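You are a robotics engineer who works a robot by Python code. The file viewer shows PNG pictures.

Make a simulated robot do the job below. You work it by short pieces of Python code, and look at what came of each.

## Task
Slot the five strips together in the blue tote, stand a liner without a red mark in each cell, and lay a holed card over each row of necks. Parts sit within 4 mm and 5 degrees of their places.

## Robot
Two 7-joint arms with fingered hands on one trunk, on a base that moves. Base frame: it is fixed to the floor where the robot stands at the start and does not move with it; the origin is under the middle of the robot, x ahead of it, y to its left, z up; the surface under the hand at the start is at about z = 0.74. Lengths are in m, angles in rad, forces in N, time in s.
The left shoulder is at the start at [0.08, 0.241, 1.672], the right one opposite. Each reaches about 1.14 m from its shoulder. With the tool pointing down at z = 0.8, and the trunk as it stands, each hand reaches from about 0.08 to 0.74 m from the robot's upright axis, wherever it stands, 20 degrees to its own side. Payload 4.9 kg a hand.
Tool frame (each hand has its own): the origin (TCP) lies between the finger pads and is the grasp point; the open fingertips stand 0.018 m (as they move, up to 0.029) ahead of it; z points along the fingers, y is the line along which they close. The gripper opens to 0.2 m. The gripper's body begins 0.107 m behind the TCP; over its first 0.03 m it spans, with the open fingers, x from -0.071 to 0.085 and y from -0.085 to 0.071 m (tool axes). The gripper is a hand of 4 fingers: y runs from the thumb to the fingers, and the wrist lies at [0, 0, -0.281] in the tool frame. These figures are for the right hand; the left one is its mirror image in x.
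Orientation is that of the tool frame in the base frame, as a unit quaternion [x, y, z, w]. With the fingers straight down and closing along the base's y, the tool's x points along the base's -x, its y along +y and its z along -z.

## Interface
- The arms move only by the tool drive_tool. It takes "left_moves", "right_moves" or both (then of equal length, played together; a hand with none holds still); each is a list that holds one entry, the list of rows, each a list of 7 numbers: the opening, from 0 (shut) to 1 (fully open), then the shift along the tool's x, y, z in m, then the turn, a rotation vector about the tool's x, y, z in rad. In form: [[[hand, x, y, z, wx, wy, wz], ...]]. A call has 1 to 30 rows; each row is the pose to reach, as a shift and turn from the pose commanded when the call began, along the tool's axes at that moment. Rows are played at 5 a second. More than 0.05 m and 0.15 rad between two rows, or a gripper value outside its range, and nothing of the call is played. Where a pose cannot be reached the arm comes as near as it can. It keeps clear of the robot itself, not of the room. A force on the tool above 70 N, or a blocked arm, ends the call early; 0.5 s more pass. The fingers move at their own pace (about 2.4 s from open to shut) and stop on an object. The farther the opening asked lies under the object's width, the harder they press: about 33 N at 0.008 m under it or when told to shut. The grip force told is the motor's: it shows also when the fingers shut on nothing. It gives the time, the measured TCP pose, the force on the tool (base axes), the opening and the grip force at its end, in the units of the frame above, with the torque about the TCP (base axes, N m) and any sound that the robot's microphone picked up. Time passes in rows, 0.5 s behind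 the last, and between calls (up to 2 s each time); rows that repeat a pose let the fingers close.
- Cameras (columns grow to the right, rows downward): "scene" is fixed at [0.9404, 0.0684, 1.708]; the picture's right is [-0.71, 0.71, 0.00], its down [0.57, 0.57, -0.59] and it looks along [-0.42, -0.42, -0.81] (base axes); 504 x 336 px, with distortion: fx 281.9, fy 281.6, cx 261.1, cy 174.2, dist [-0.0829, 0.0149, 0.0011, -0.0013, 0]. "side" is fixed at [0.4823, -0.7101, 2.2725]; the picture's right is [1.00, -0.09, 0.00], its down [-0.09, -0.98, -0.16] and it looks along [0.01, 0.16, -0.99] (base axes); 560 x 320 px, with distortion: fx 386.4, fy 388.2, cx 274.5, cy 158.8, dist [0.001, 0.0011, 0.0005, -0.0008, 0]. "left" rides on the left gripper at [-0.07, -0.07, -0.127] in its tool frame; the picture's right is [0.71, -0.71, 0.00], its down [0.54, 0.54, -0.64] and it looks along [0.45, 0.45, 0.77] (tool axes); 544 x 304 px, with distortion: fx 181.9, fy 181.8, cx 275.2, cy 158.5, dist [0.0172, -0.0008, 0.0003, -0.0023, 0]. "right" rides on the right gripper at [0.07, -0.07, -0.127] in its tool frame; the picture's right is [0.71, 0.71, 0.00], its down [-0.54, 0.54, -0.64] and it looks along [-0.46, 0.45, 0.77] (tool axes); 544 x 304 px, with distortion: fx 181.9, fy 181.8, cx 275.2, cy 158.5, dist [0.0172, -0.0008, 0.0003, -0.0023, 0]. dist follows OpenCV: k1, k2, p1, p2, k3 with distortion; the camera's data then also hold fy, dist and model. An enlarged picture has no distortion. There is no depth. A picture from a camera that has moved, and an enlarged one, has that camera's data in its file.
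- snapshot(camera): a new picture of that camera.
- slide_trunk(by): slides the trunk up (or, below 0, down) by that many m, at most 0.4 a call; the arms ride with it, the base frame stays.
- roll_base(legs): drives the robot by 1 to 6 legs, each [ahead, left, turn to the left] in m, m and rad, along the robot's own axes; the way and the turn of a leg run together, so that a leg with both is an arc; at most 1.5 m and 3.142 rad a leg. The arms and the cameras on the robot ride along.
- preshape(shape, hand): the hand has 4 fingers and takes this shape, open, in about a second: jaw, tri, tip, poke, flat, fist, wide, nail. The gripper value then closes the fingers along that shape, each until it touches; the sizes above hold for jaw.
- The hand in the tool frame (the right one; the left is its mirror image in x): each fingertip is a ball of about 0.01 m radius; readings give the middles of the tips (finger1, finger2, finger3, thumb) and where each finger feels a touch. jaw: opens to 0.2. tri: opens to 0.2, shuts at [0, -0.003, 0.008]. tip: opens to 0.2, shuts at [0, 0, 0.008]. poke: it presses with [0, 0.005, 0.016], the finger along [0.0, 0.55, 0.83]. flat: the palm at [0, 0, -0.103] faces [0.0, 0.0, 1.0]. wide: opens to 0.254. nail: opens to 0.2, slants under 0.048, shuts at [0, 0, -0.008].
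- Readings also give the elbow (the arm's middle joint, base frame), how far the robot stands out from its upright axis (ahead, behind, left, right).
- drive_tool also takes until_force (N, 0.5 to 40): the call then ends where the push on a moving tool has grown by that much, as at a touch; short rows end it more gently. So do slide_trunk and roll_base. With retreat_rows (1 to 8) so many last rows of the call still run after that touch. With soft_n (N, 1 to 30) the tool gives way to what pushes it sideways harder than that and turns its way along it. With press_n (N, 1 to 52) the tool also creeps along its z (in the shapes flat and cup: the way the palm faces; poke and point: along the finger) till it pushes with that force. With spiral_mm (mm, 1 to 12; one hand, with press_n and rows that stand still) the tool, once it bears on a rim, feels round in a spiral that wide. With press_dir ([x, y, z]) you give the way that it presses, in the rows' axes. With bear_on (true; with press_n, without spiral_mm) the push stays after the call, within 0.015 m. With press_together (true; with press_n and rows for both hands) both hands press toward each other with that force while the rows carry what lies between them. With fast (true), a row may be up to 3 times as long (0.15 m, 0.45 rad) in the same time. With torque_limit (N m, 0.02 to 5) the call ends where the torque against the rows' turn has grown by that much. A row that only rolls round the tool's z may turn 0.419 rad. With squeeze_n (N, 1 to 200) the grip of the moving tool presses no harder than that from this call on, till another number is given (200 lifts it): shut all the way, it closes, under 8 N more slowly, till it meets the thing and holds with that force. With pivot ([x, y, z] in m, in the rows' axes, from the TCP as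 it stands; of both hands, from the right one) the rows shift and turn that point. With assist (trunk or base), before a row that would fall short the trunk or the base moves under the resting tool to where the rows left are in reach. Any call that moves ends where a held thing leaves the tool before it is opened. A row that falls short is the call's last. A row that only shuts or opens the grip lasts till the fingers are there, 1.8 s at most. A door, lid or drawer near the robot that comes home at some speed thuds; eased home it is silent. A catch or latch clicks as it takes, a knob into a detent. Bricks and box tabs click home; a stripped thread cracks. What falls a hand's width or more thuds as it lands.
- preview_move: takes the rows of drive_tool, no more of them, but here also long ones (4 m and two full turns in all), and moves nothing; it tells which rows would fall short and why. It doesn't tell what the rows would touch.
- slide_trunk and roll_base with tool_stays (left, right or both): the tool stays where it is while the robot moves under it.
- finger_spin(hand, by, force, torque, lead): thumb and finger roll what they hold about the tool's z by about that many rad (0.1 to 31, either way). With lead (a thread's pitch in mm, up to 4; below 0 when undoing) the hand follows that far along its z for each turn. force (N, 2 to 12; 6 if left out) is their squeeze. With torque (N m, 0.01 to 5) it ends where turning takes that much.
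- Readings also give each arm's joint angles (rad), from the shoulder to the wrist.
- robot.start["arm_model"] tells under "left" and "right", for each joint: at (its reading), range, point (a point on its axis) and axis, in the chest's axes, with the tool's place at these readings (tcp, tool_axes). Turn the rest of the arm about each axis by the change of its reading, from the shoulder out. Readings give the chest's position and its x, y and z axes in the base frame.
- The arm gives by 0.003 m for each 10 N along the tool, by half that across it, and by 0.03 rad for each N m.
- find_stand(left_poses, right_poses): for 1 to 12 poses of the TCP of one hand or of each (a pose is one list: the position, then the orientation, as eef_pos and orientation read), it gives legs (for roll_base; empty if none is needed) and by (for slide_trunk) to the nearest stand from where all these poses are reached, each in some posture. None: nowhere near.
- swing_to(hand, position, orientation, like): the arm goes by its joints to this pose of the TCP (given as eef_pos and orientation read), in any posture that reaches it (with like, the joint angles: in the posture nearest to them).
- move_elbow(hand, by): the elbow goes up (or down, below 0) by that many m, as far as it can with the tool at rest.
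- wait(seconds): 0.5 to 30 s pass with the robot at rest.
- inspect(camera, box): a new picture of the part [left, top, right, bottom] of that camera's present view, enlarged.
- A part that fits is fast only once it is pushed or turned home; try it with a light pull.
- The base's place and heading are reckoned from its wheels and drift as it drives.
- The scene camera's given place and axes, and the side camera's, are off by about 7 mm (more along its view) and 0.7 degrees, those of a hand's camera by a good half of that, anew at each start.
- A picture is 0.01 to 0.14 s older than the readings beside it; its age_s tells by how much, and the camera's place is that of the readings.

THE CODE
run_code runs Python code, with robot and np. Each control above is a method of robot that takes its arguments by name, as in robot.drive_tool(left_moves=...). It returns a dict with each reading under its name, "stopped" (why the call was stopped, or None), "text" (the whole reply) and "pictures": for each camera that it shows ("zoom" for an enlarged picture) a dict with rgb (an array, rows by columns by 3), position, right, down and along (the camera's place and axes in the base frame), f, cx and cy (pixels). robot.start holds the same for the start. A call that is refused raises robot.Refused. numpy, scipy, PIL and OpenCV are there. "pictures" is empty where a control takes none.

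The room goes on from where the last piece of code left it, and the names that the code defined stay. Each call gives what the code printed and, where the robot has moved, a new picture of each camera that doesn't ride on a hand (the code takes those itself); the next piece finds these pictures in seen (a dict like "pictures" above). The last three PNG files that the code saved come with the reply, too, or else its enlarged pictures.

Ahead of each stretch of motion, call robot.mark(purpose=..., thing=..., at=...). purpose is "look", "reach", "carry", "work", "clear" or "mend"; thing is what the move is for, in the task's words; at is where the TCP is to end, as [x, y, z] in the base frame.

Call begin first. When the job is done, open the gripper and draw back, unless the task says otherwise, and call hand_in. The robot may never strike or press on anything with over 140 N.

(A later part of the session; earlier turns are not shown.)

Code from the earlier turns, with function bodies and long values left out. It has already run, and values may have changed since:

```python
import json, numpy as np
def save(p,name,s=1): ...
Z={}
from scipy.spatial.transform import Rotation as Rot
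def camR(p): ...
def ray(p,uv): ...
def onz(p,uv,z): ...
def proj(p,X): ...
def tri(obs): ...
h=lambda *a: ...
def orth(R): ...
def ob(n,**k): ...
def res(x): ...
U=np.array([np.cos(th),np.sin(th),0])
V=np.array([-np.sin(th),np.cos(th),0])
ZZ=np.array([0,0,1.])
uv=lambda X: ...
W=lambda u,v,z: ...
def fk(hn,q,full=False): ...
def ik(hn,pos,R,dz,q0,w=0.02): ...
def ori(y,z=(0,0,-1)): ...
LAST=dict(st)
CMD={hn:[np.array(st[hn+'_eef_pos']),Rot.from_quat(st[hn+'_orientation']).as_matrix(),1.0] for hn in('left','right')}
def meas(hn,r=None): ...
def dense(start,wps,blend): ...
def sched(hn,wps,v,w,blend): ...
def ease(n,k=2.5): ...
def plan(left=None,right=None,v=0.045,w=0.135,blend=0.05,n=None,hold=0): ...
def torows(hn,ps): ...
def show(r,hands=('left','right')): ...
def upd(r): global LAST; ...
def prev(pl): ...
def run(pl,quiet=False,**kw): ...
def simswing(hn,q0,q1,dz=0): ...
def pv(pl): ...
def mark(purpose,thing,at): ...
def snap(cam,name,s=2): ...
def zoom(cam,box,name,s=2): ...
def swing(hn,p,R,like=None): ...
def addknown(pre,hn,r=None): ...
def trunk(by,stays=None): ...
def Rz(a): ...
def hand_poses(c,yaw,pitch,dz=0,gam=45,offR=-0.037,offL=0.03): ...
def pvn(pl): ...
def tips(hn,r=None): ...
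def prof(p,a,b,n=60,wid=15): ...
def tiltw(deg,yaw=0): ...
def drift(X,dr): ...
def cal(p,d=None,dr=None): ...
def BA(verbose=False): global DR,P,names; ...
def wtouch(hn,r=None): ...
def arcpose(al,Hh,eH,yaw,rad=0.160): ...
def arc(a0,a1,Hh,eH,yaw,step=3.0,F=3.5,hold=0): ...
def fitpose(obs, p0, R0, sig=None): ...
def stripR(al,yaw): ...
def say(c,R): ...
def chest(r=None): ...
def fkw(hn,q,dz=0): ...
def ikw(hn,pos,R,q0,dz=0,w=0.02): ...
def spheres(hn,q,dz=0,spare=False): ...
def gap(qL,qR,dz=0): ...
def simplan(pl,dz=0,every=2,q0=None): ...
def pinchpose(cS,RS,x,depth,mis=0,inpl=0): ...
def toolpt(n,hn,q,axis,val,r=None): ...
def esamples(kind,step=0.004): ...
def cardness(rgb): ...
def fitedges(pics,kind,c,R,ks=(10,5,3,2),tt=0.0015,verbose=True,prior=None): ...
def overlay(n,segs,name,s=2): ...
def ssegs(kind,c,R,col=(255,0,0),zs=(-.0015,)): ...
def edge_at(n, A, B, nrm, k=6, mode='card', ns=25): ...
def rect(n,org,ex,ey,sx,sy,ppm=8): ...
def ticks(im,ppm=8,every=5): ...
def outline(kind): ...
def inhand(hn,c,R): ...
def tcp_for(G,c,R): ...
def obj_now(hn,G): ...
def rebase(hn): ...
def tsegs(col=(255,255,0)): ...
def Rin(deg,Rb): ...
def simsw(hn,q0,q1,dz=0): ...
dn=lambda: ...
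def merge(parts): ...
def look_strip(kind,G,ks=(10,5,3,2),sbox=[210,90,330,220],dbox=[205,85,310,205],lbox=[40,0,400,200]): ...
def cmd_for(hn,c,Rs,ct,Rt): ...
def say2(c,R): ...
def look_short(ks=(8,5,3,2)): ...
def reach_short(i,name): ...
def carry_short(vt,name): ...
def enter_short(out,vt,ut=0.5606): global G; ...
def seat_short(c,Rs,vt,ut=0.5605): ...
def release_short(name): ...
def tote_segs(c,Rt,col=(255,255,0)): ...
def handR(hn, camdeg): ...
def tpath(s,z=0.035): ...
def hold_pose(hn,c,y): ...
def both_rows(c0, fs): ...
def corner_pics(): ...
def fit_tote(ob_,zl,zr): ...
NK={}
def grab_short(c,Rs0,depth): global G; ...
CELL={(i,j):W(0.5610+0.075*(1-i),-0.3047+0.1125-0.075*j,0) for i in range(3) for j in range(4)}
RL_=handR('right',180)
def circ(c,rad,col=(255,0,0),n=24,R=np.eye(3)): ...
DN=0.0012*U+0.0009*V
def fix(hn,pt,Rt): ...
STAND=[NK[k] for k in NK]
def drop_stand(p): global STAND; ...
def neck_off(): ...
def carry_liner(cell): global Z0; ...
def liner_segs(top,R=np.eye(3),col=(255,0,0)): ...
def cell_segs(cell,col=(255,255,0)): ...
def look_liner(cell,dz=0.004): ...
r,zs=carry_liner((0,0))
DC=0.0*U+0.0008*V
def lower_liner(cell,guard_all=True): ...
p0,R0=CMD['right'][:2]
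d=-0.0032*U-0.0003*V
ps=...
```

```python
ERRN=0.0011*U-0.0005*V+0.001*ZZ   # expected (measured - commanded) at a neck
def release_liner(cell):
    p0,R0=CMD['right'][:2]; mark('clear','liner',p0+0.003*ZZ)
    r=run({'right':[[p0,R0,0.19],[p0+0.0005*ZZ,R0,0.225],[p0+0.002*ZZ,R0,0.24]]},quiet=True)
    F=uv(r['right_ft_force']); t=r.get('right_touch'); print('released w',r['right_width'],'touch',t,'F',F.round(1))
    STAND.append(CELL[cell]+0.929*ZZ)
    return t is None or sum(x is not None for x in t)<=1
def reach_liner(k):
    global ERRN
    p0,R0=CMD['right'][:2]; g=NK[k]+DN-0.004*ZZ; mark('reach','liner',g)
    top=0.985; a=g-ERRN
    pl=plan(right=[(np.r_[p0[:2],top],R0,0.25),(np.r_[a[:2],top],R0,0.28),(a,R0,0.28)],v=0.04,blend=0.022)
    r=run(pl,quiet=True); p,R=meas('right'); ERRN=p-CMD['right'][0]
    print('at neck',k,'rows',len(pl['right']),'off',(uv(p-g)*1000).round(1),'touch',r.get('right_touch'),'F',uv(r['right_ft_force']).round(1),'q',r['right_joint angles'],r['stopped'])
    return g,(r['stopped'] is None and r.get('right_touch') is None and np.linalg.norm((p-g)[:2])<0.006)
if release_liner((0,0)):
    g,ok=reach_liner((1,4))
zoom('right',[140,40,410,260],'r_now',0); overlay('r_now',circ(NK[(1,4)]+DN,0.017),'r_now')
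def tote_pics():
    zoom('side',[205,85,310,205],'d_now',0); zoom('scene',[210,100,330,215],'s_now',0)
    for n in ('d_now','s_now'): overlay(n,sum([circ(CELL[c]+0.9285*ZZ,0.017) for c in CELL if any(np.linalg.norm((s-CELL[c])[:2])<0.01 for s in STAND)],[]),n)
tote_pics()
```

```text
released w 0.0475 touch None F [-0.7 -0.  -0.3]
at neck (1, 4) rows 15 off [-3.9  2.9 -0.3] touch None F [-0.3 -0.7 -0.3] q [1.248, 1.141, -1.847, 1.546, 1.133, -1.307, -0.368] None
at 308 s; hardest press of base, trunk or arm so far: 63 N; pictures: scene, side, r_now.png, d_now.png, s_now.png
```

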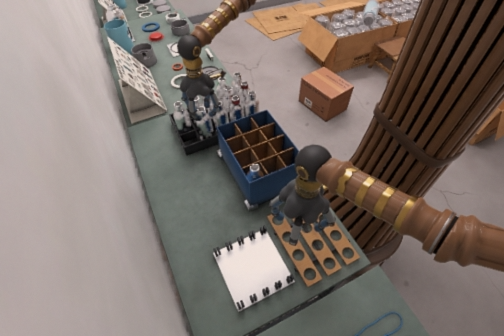

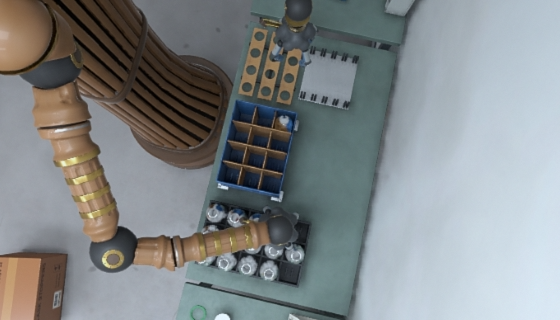

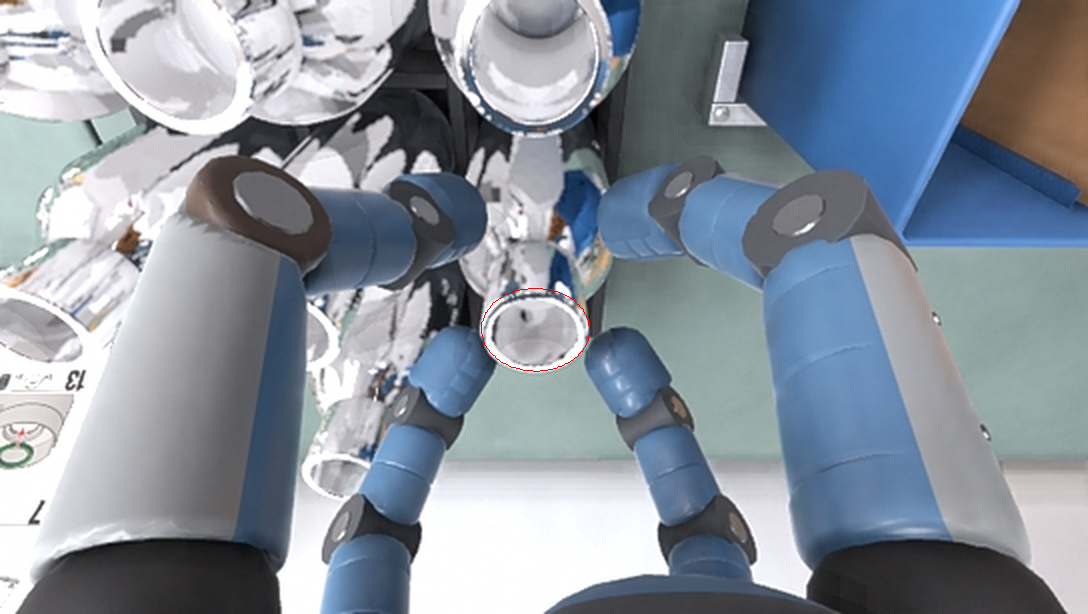

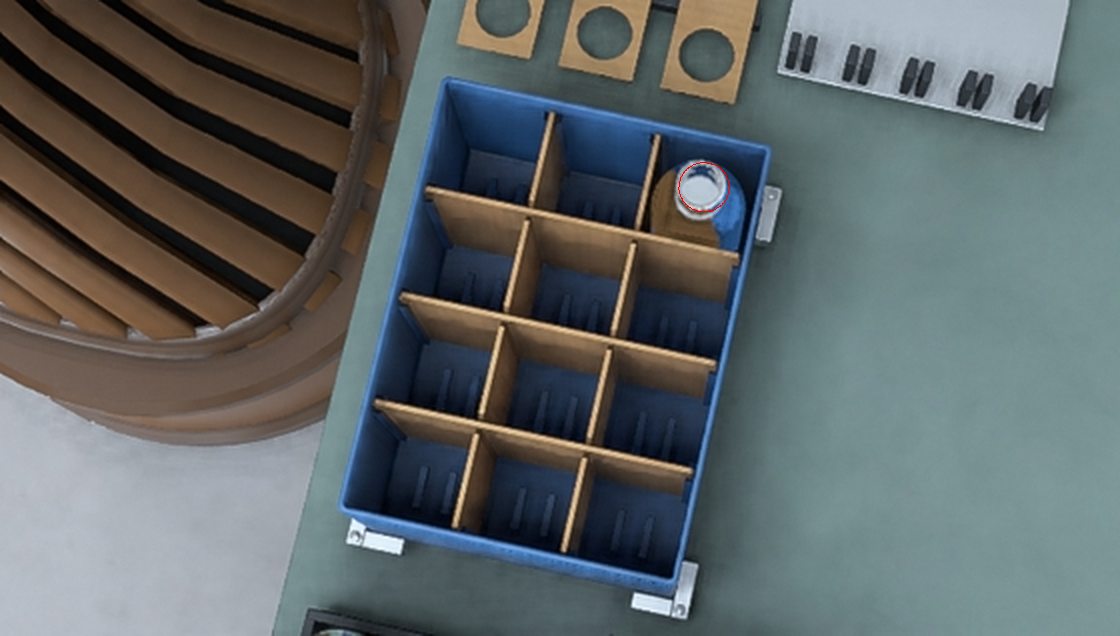

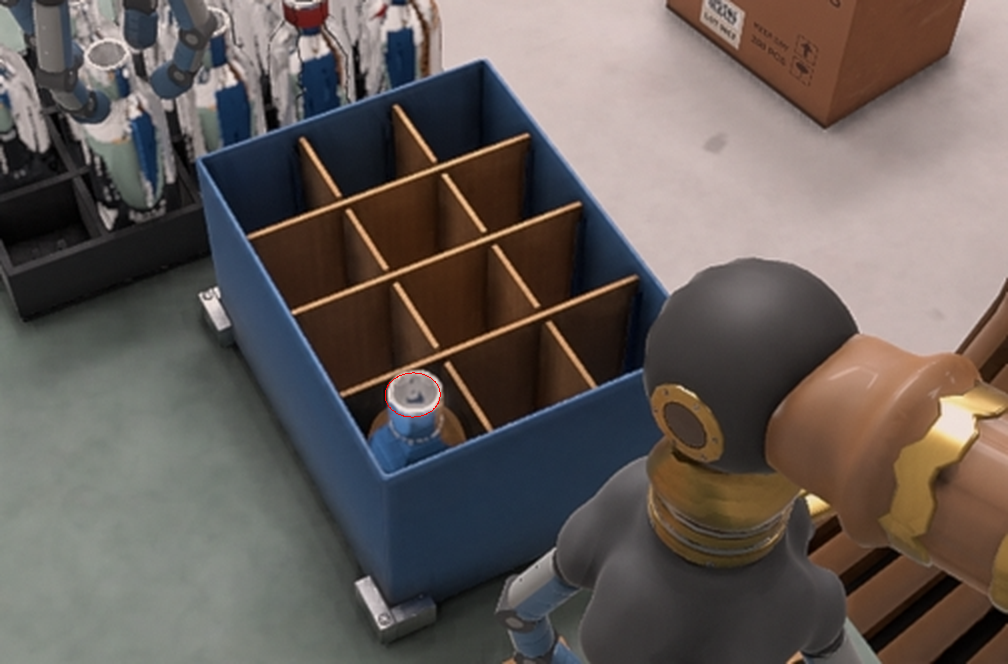

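```python
EMEAN=-0.0013*U+0.0005*V
def grip_liner(g):
    p0,R0=CMD['right'][:2]; d=g-meas('right')[0]; d[:2]*=0.7
    r=run({'right':[[p0+d,R0,0.24],[p0+d,R0,0.0],[p0+d,R0,0.0]]},squeeze_n=12,quiet=True); p,R=meas('right')
    t=r.get('right_touch') or []; print('grip w',r['right_width'],r['right_grip_force'],'touches',sum(x is not None for x in t),'neck-g',(uv(p+neck_off()-g)*1000).round(1),'F',uv(r['right_ft_force']).round(1))
    return sum(x is not None for x in t)==4 and 0.026<r['right_width']<0.036
def carry_liner(cell):
    global Z0
    p0,R0=CMD['right'][:2]; p,R=meas('right'); Z0=p[2]; drop_stand(p); off=-EMEAN; off[2]=p0[2]-p[2]
    tgt=CELL[cell]+DC-neck_off(); tgt[2]=0; a=p[:2]; b=tgt[:2]
    def dist(s):
        t=np.clip((s[:2]-a)@(b-a)/((b-a)@(b-a)),0,1); return np.linalg.norm(a+t*(b-a)-s[:2])
    hi=min(dist(s) for s in STAND)<0.068
    lift=0.212 if hi else 0.195
    mark('carry','liner',tgt+Z0*ZZ)
    pl=plan(right=[(p0+lift*ZZ,R0,0),(tgt+off+(Z0+lift)*ZZ,R0,0),(tgt+off+(Z0+0.172)*ZZ,R0,0)],v=0.036,blend=0.022)
    pv=pvn(pl)
    if 'every row is in reach' not in pv: print(pv); return False
    r=run(pl,quiet=True); p,R=meas('right')
    print('over',cell,'high' if hi else 'low',len(pl['right']),'neck-cell',(uv(p+neck_off()-CELL[cell]-DC)[:2]*1000).round(1),'F',uv(r['right_ft_force']).round(1),'w',r['right_width'],'q',r['right_joint angles'],r['stopped'])
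    return r['stopped'] is None and r['right_width']>0.026
def cell_d(cell):
    p,R=meas('right'); d=CELL[cell]+DC-(p+neck_off()); d[2]=0; return d
def lower_liner(cell):
    p0,R0=CMD['right'][:2]; p,R=meas('right'); d=cell_d(cell)*0.6; H=p[2]-Z0
    r=run(plan(right=[(p0+d-0.006*ZZ,R0,0),(p0+d-(H-0.012)*ZZ,R0,0)],v=0.016,blend=0.002),quiet=True)
    F=uv(r['right_ft_force']); print('low  neck-cell',(-uv(cell_d(cell))[:2]*1000).round(1),'F',F.round(1),r['stopped'])
    if r['stopped'] or np.linalg.norm(F)>5: return False
    p0,R0=CMD['right'][:2]; p,R=meas('right'); H=p[2]-Z0; d=cell_d(cell)*0.75
    hs=[H-0.003,0.005,0.002,0.0,-0.002,-0.004,-0.006,-0.008]
    r=run({'right':[[p0+d*min(1,0.5*(i+1))+(hh-H)*ZZ,R0,0.0] for i,hh in enumerate(hs)]},until_force=3.2,quiet=True); p,R=meas('right')
    if r['stopped']: CMD['right'][0]=np.r_[(p0+d)[:2],p[2]]; CMD['right'][1]=R0
    e=-uv(cell_d(cell))[:2]; print('down height',round(p[2]-Z0,4),'neck-cell',(e*1000).round(1),'F',uv(r['right_ft_force']).round(1),bool(r['stopped']))
    return bool(r['stopped']) and p[2]-Z0<-0.001 and np.linalg.norm(e)<0.0027
ok=grip_liner(g) and carry_liner((0,1))
look_liner((0,1))
```

```text
grip w 0.0296 11.1 touches 4 neck-g [-0.2 -2.8 -1.1] F [1.  0.  0.5]
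over (0, 1) low 17 neck-cell [ 2.5 -1.9] F [ 0.5 -0.4 -2. ] w 0.03 q [0.925, 1.23, -1.71, 2.077, 1.203, -1.618, 0.384] None
neck-cell [ 2.5 -1.1] tilt [-0.03 -0.11 -0.07]
at 314 s; hardest press of base, trunk or arm so far: 63 N; pictures: scene, side, r_now.png, s_now.png
```

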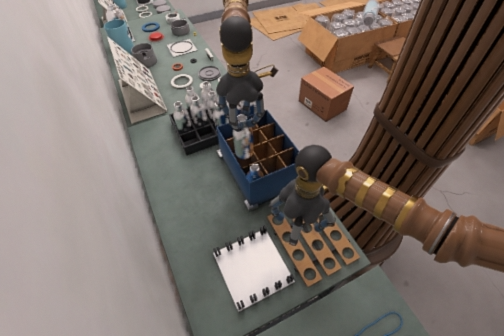

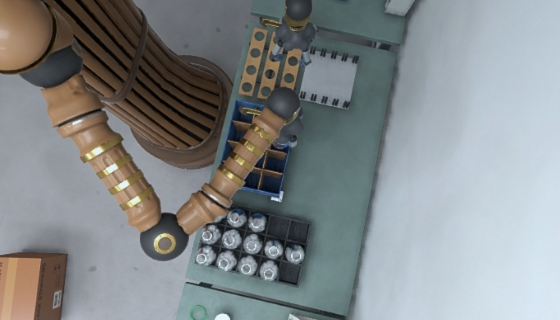

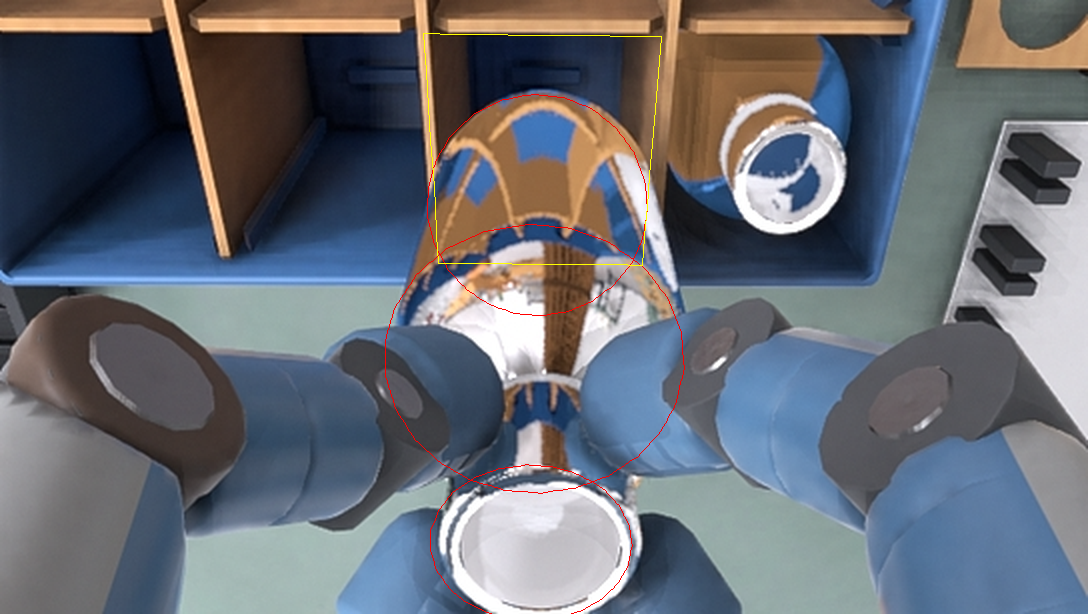

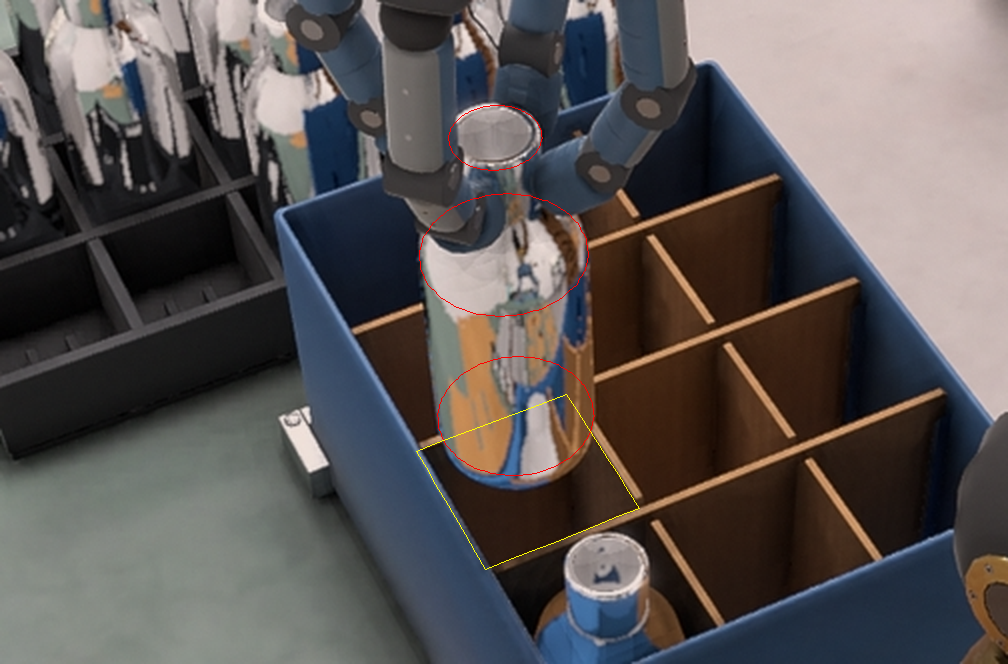

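```python
DC=0*U
ok=lower_liner((0,1))
if ok and release_liner((0,1)): g,ok=reach_liner((2,5))
tote_pics()
```

```text
low  neck-cell [-0.8  1.5] F [-0.3  0.3 -1.3] None
down height -0.0013 neck-cell [2.1 1. ] F [ 0.1  0.3 -0.2] True
released w 0.0472 touch None F [ 0.3 -1.   0.4]
at neck (2, 5) rows 15 off [ 1.1 -2.8  0.3] touch None F [-0.6 -0.8  0.3] q [1.066, 1.194, -1.775, 1.124, 1.3, -1.23, -0.641] None
at 325 s; hardest press of base, trunk or arm so far: 63 N; pictures: scene, side, d_now.png, s_now.png
```

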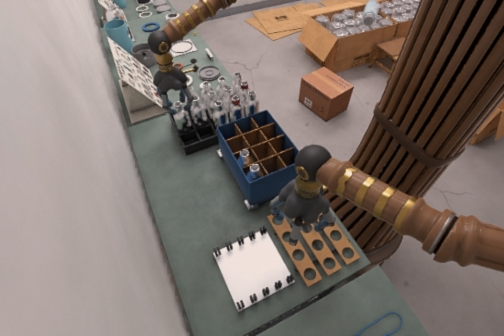

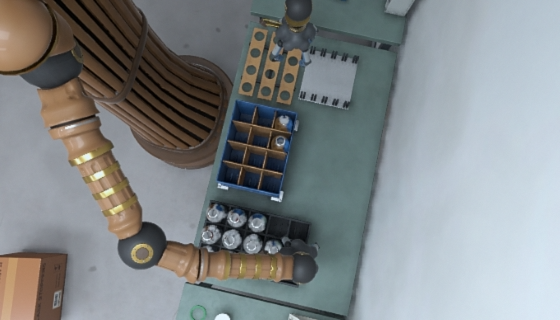

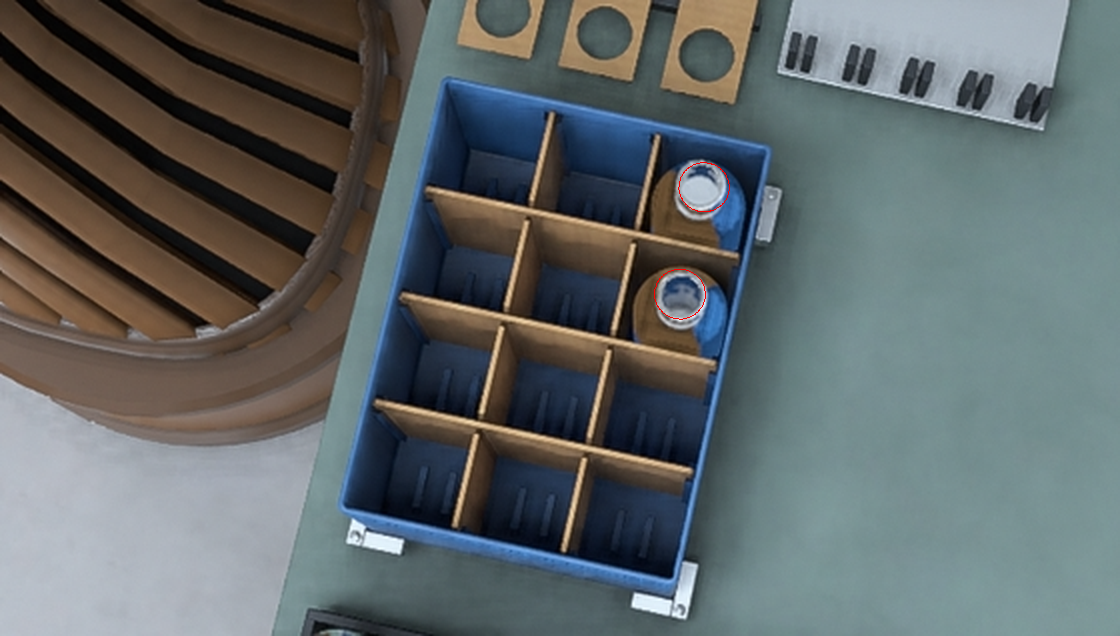

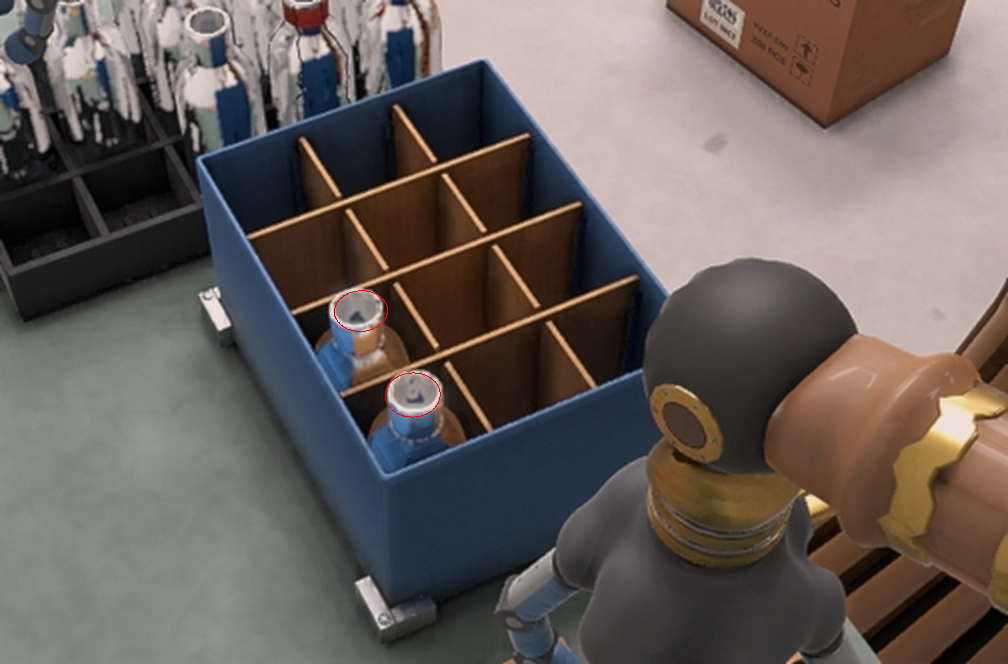

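```python
def dead(d,b=0.0011):
    x=np.array([d@U,d@V]); x=np.sign(x)*np.maximum(np.abs(x)-b,0); return x[0]*U+x[1]*V+d[2]*ZZ
def grip_liner(g):
    p0,R0=CMD['right'][:2]; d=dead(g-meas('right')[0],0.0015)
    r=run({'right':[[p0+d,R0,0.24],[p0+d,R0,0.0],[p0+d,R0,0.0]]},squeeze_n=12,quiet=True); p,R=meas('right')
    t=r.get('right_touch') or []; print('grip w',r['right_width'],r['right_grip_force'],'touches',sum(x is not None for x in t),'neck-g',(uv(p+neck_off()-g)*1000).round(1),'F',uv(r['right_ft_force']).round(1))
    return sum(x is not None for x in t)==4 and 0.026<r['right_width']<0.036
def lower_liner(cell):
    p0,R0=CMD['right'][:2]; p,R=meas('right'); d=cell_d(cell)*0.6; H=p[2]-Z0
    r=run(plan(right=[(p0+d-0.006*ZZ,R0,0),(p0+d-(H-0.012)*ZZ,R0,0)],v=0.016,blend=0.002),quiet=True)
    F=uv(r['right_ft_force']); print('low  neck-cell',(-uv(cell_d(cell))[:2]*1000).round(1),'F',F.round(1),r['stopped'])
    if r['stopped'] or np.linalg.norm(F)>5: return False
    p0,R0=CMD['right'][:2]; p,R=meas('right'); H=p[2]-Z0; d=dead(cell_d(cell))
    hs=[H-0.003,0.005,0.002,0.0,-0.002,-0.004,-0.006,-0.008]
    r=run({'right':[[p0+d*min(1,0.5*(i+1))+(hh-H)*ZZ,R0,0.0] for i,hh in enumerate(hs)]},until_force=3.2,quiet=True); p,R=meas('right')
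    if r['stopped']: CMD['right'][0]=np.r_[(p0+d)[:2],p[2]]; CMD['right'][1]=R0
    e=-uv(cell_d(cell))[:2]; print('down TCP z',round(p[2],4),'height',round(p[2]-Z0,4),'neck-cell',(e*1000).round(1),'F',uv(r['right_ft_force']).round(1),bool(r['stopped']))
    return bool(r['stopped']) and p[2]-Z0<0.0005 and np.linalg.norm(e)<0.0027
ELOG=[-0.0028*U+0.0024*V,0.0011*U-0.0005*V,ERRN]
def cycle(cell,nxt):
    global g,ERRN
    if not (grip_liner(g) and carry_liner(cell)): look_liner(cell); return False
    look_liner(cell); save(Z['r_now'],'r_over.png',1)
    if np.linalg.norm(cell_d(cell))>0.006: return False
    if not lower_liner(cell): look_liner(cell); return False
    if not release_liner(cell): return False
    ok=True
    if nxt:
        z=ERRN[2]; ERRN=np.mean(ELOG,0); ERRN[2]=0.0005
        g,ok=reach_liner(nxt); ELOG.append(ERRN)
    tote_pics(); return ok
print(cycle((0,2),(2,4)))
```

```text
grip w 0.0299 12.4 touches 4 neck-g [ 0.7 -0.7  0.7] F [-0.  -0.3  0.2]
over (0, 2) low 17 neck-cell [ 1.3 -0.6] F [-0.9  0.3 -1.8] w 0.03 q [1.068, 1.323, -1.772, 2.082, 1.251, -1.522, 0.264] None
neck-cell [ 1.3 -0.6] tilt [-0.03 -0.11 -0.07]
low  neck-cell [-0.8  1. ] F [ 0.2 -0.3 -1.3] None
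down TCP z 0.9261 height -0.0021 neck-cell [ 0. -2.] F [-0.8 -0.1 -0.6] True
released w 0.0479 touch None F [-0.6  0.5 -1. ]
at neck (2, 4) rows 13 off [ 1.4 -1.7  1.6] touch None F [-0.6 -0.1  0. ] q [1.255, 1.243, -1.908, 1.41, 1.276, -1.197, -0.518] None
True
at 342 s; hardest press of base, trunk or arm so far: 63 N; pictures: scene, side, r_over.png, d_now.png, s_now.png
```

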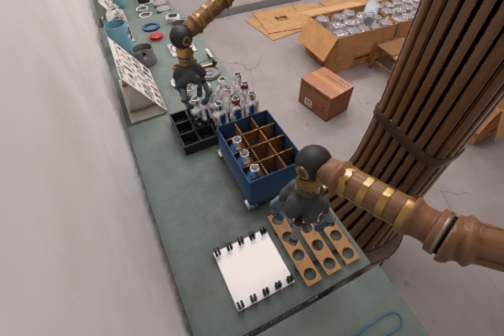

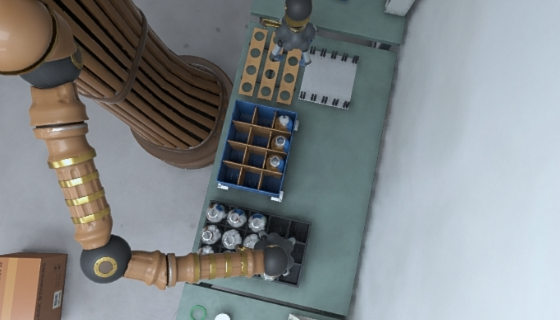

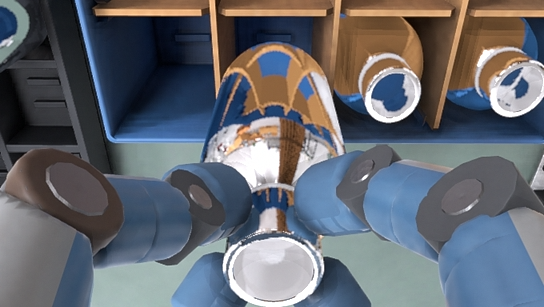

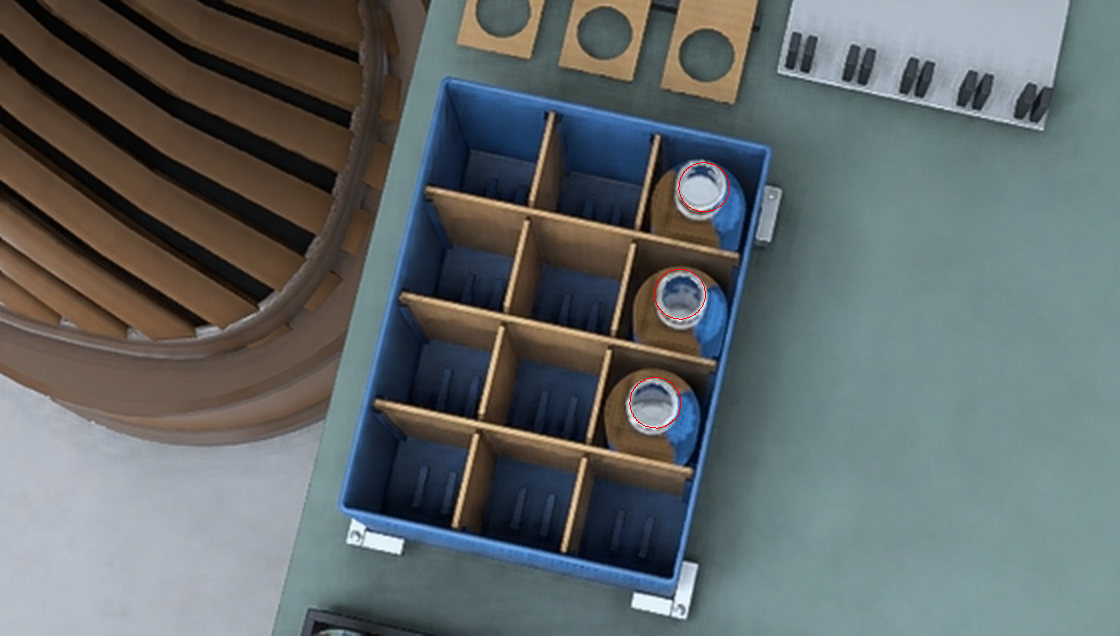

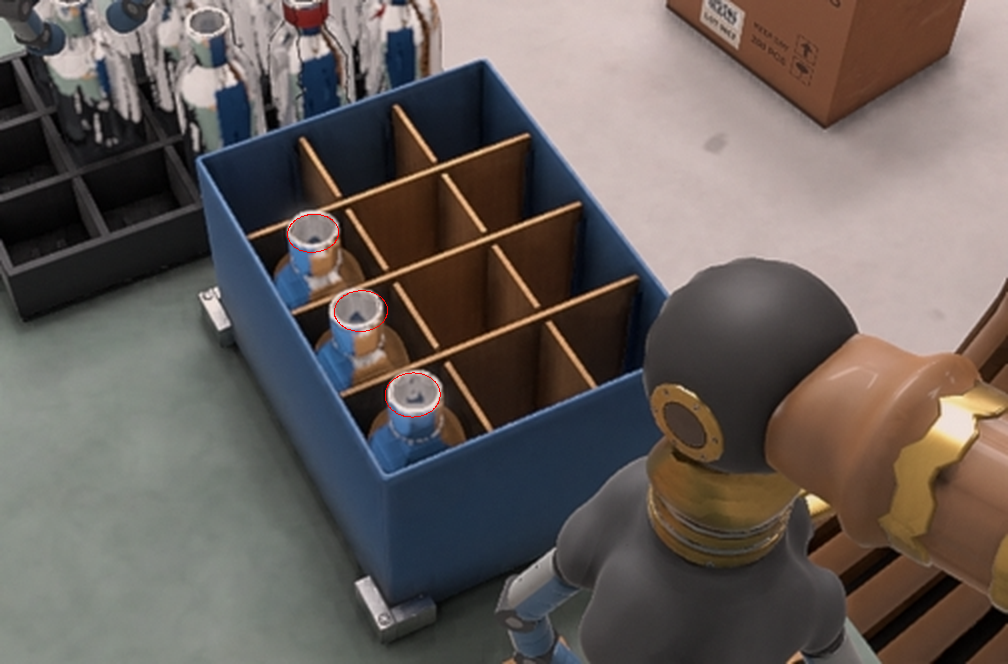

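```python
print(cycle((0,3),(1,3)))
```

```text
grip w 0.0298 11.9 touches 4 neck-g [-0.4 -1.5 -1.8] F [-0.6  0.2 -0.2]
over (0, 3) high 16 neck-cell [-1. -1.] F [-0.3 -0.8 -1.5] w 0.0299 q [1.194, 1.408, -1.827, 2.059, 1.3, -1.422, 0.122] None
neck-cell [-1. -1.] tilt [0.   0.   0.08]
low  neck-cell [-0.1 -1.3] F [-0.4  0.5 -1.5] None
down TCP z 0.9252 height -0.0005 neck-cell [2.1 0.3] F [ 0.5 -0.3 -0.5] True
released w 0.0492 touch None F [ 0.7  0.2 -0.4]
at neck (1, 3) rows 9 off [ 0.7 -0.2 -1. ] touch None F [-0.3  0.1  0.7] q [1.349, 1.286, -2.053, 1.747, 1.175, -1.168, -0.236] None
True
at 357 s; hardest press of base, trunk or arm so far: 63 N; pictures: scene, side, r_over.png, d_now.png, s_now.png
```

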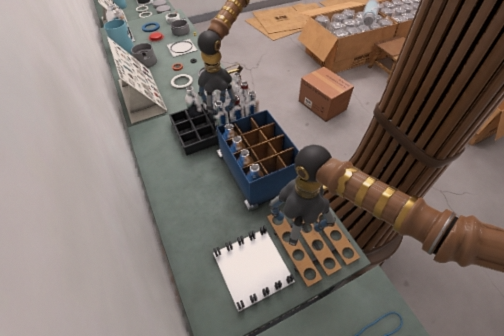

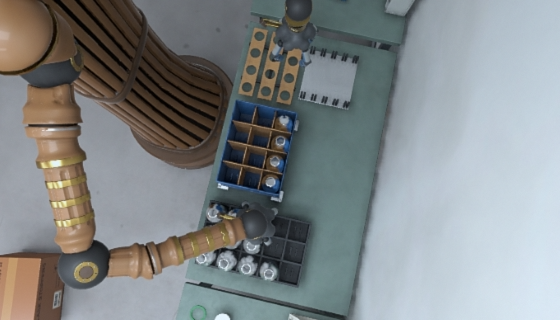

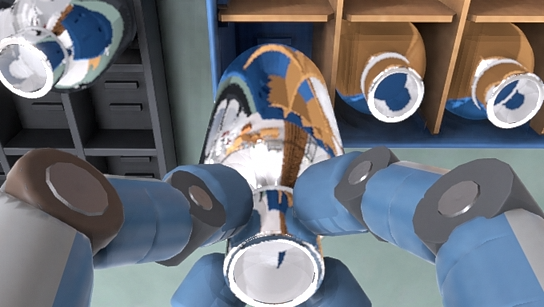

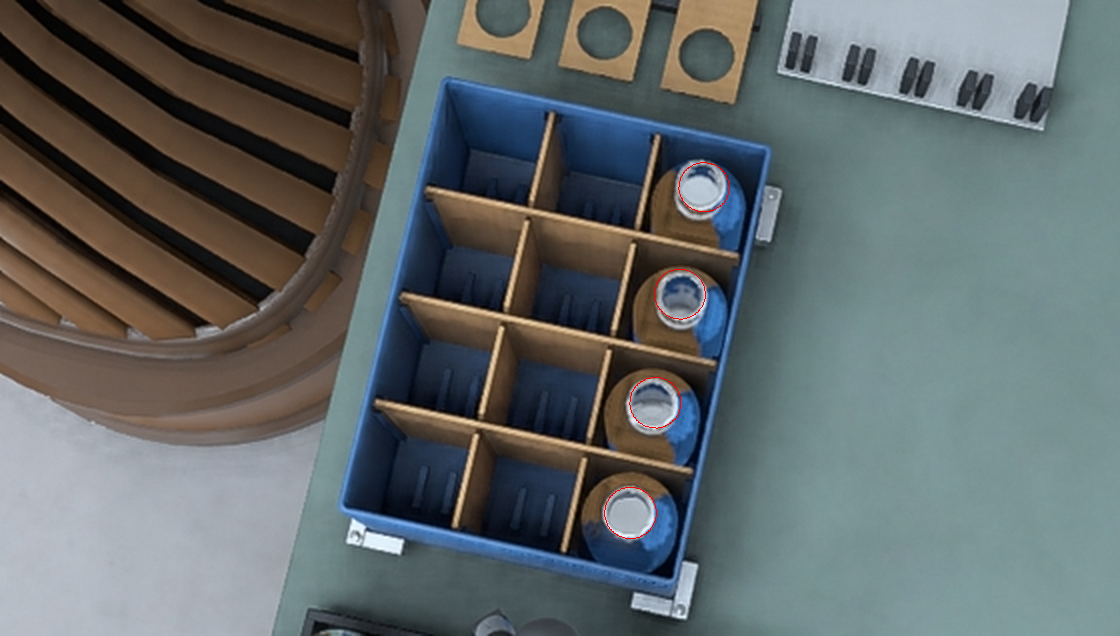

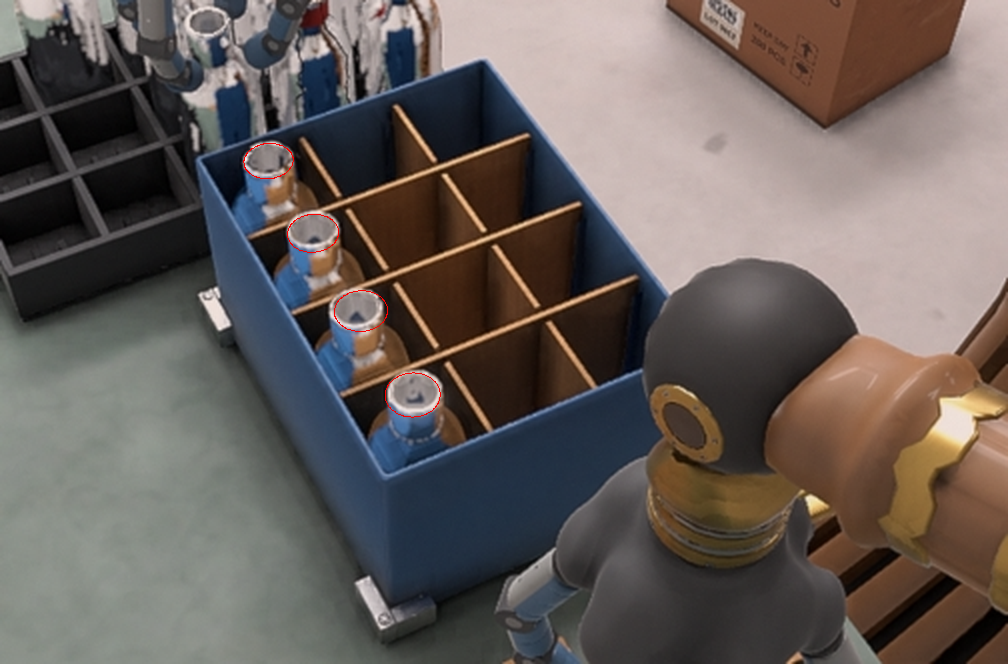

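```python
print(cycle((1,0),(2,3)))
```

```text
grip w 0.0293 12.0 touches 4 neck-g [ 0.  -0.2  0.5] F [ 0.3 -0.4  0.8]
over (1, 0) high 20 neck-cell [-1.3  0.8] F [-0.6 -0.3 -2. ] w 0.0304 q [0.778, 1.37, -1.847, 2.241, 1.237, -1.485, 0.721] None
neck-cell [-1.3  0.8] tilt [-0.11  0.03  0.08]
low  neck-cell [ 2. -1.] F [-0.2 -0.3 -0.9] None
down TCP z 0.9251 height -0.0029 neck-cell [-1.3 -1.4] F [-0.7  0.2 -0.9] True
released w 0.0468 touch None F [ 0.2 -0.  -0.4]
at neck (2, 3) rows 16 off [-1.7  3.5  1.4] touch None F [-0.3  0.3 -0.3] q [1.347, 1.415, -2.149, 1.644, 1.337, -1.012, -0.372] None
True
at 375 s; hardest press of base, trunk or arm so far: 63 N; pictures: scene, side, r_over.png, d_now.png, s_now.png
```

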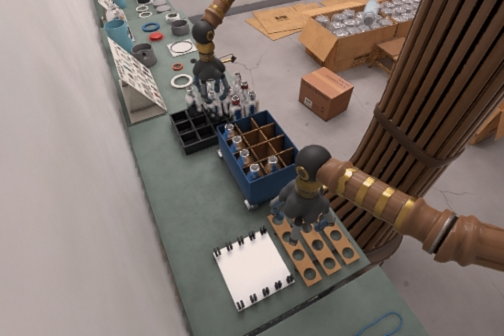

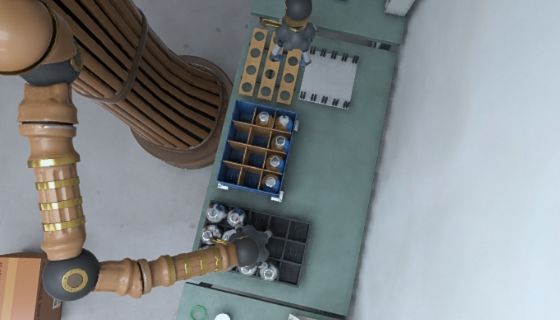

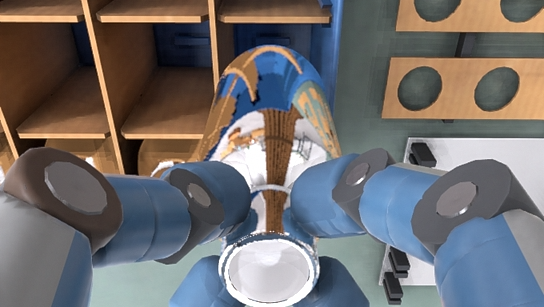

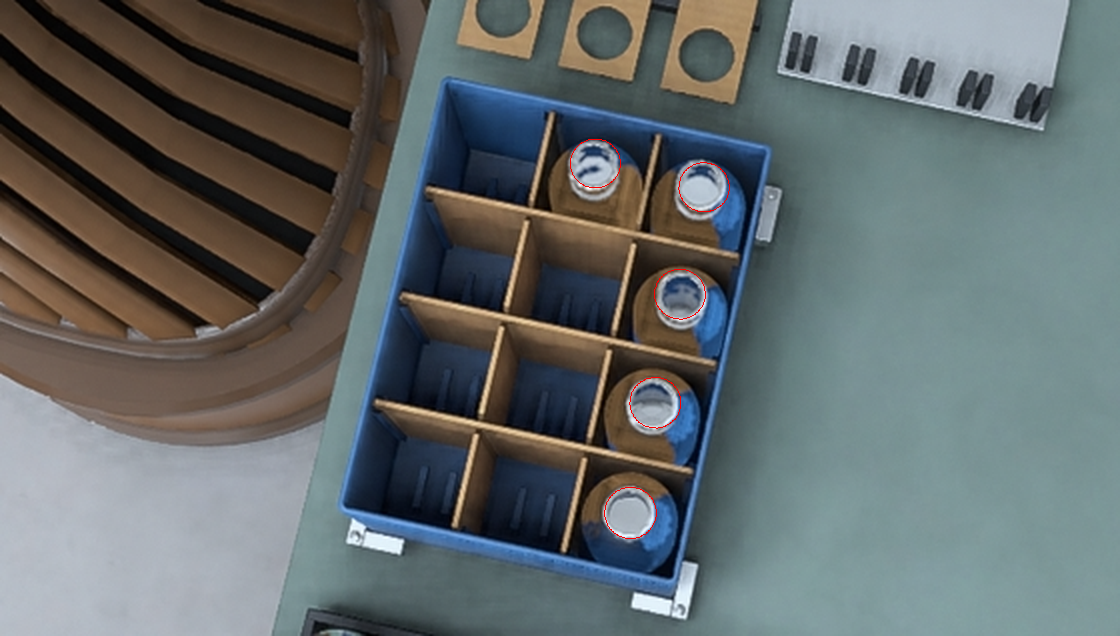

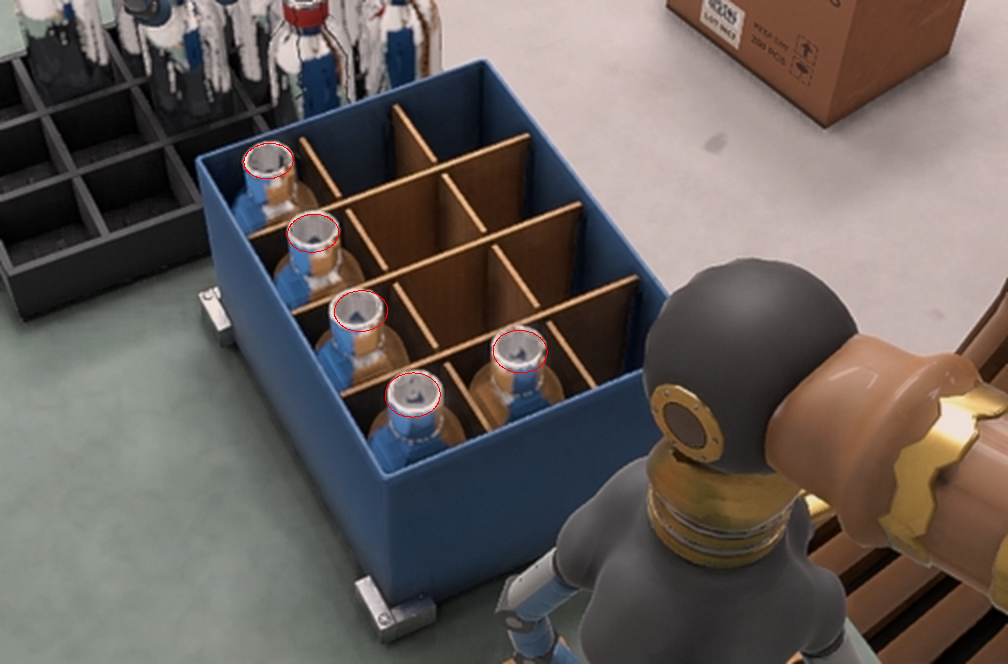

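```python
print(cycle((1,1),(3,4))); print(uv(LAST['right_elbow']))
```

```text
grip w 0.0293 12.6 touches 4 neck-g [-1.3 -0.8 -0.9] F [-0.1 -0.8 -0.5]
over (1, 1) high 20 neck-cell [1.6 0.4] F [-0.2 -0.5 -0.8] w 0.0294 q [0.895, 1.587, -1.981, 2.276, 1.302, -1.251, 0.637] None
neck-cell [1.6 0.4] tilt [0.   0.   0.08]
low  neck-cell [ 0.5 -0.2] F [-0.1  0.3 -1.7] None
down TCP z 0.9246 height -0.002 neck-cell [-0.2 -1.7] F [ 0.7  0.  -1. ] True
released w 0.048 touch None F [0.5 0.8 0. ]
at neck (3, 4) rows 17 off [-4.  -3.8  1.6] touch None F [ 0.7 -0.2  0.8] q [1.19, 1.424, -2.147, 1.251, 1.606, -0.974, -0.691] None
True
[ 0.3439 -0.7164  1.4408]
at 393 s; hardest press of base, trunk or arm so far: 63 N; pictures: scene, side, r_over.png, d_now.png, s_now.png
```

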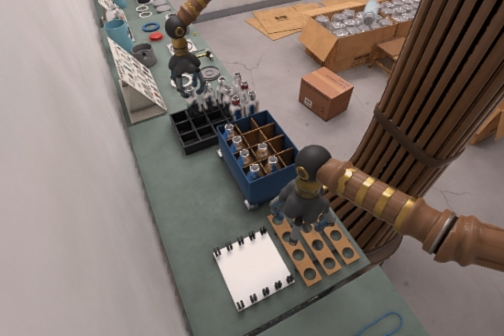

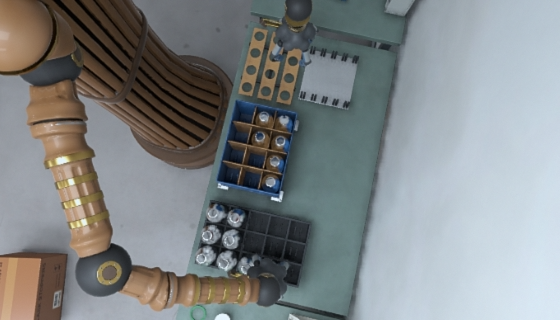

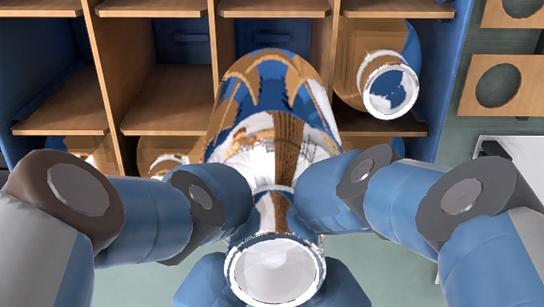

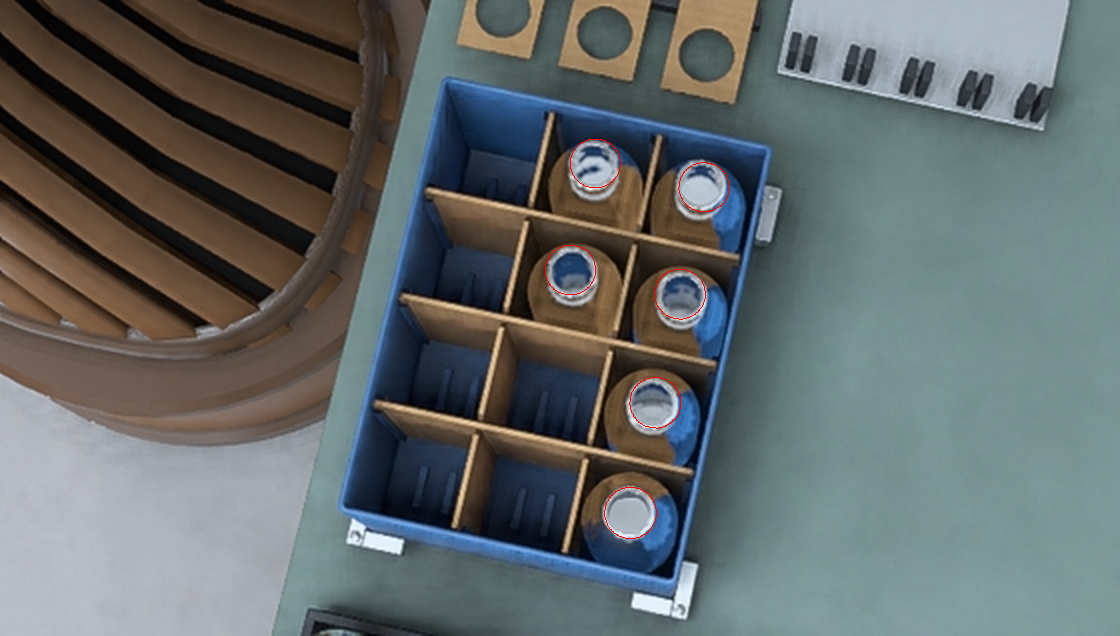

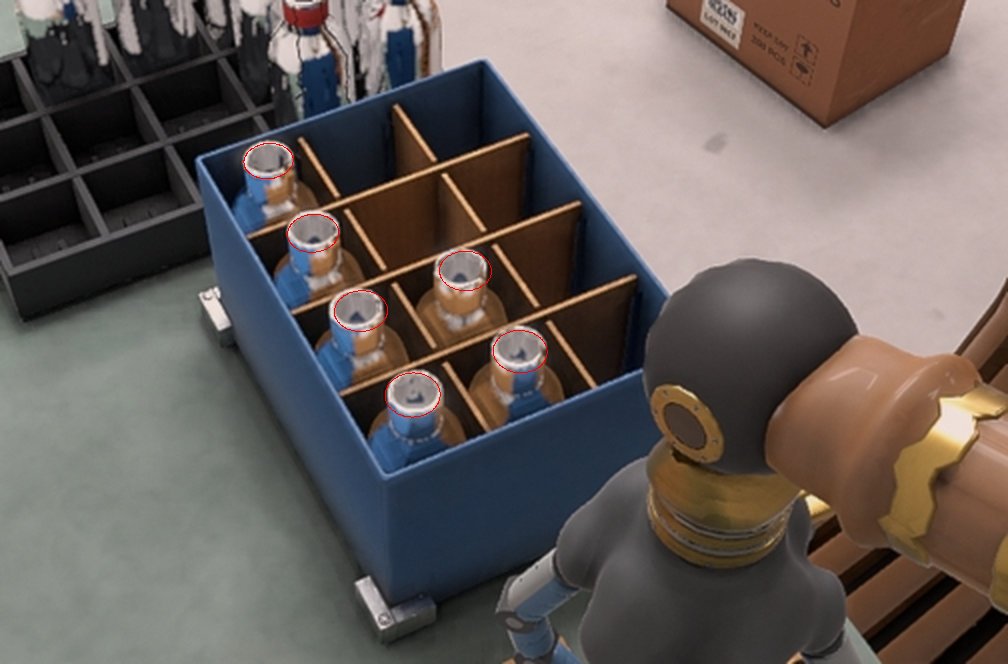

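```python
print(cycle((1,2),(3,3))); print(uv(LAST['right_elbow']))
```

```text
grip w 0.0309 12.1 touches 4 neck-g [ 0.9  1.6 -1.8] F [-0.5 -0.4  0.4]
over (1, 2) high 20 neck-cell [-0.2 -0.6] F [ 0.1  0.  -1.6] w 0.0314 q [1.014, 1.733, -2.073, 2.292, 1.346, -1.089, 0.51] None
neck-cell [-0.2 -0.6] tilt [0.   0.   0.08]
low  neck-cell [0.  0.3] F [ 0.3 -0.  -1.9] None
down TCP z 0.9239 height -0.0018 neck-cell [0.9 0.3] F [-0.3 -0.1 -0.7] True
released w 0.0484 touch None F [ 0.1 -0.2 -0.2]
at neck (3, 3) rows 15 off [-0.  -2.1  1.6] touch None F [-0.   0.7  0.6] q [1.33, 1.48, -2.22, 1.477, 1.525, -0.913, -0.592] None
True
[ 0.2893 -0.7436  1.4676]
at 411 s; hardest press of base, trunk or arm so far: 63 N; pictures: scene, side, r_over.png, d_now.png, s_now.png
```

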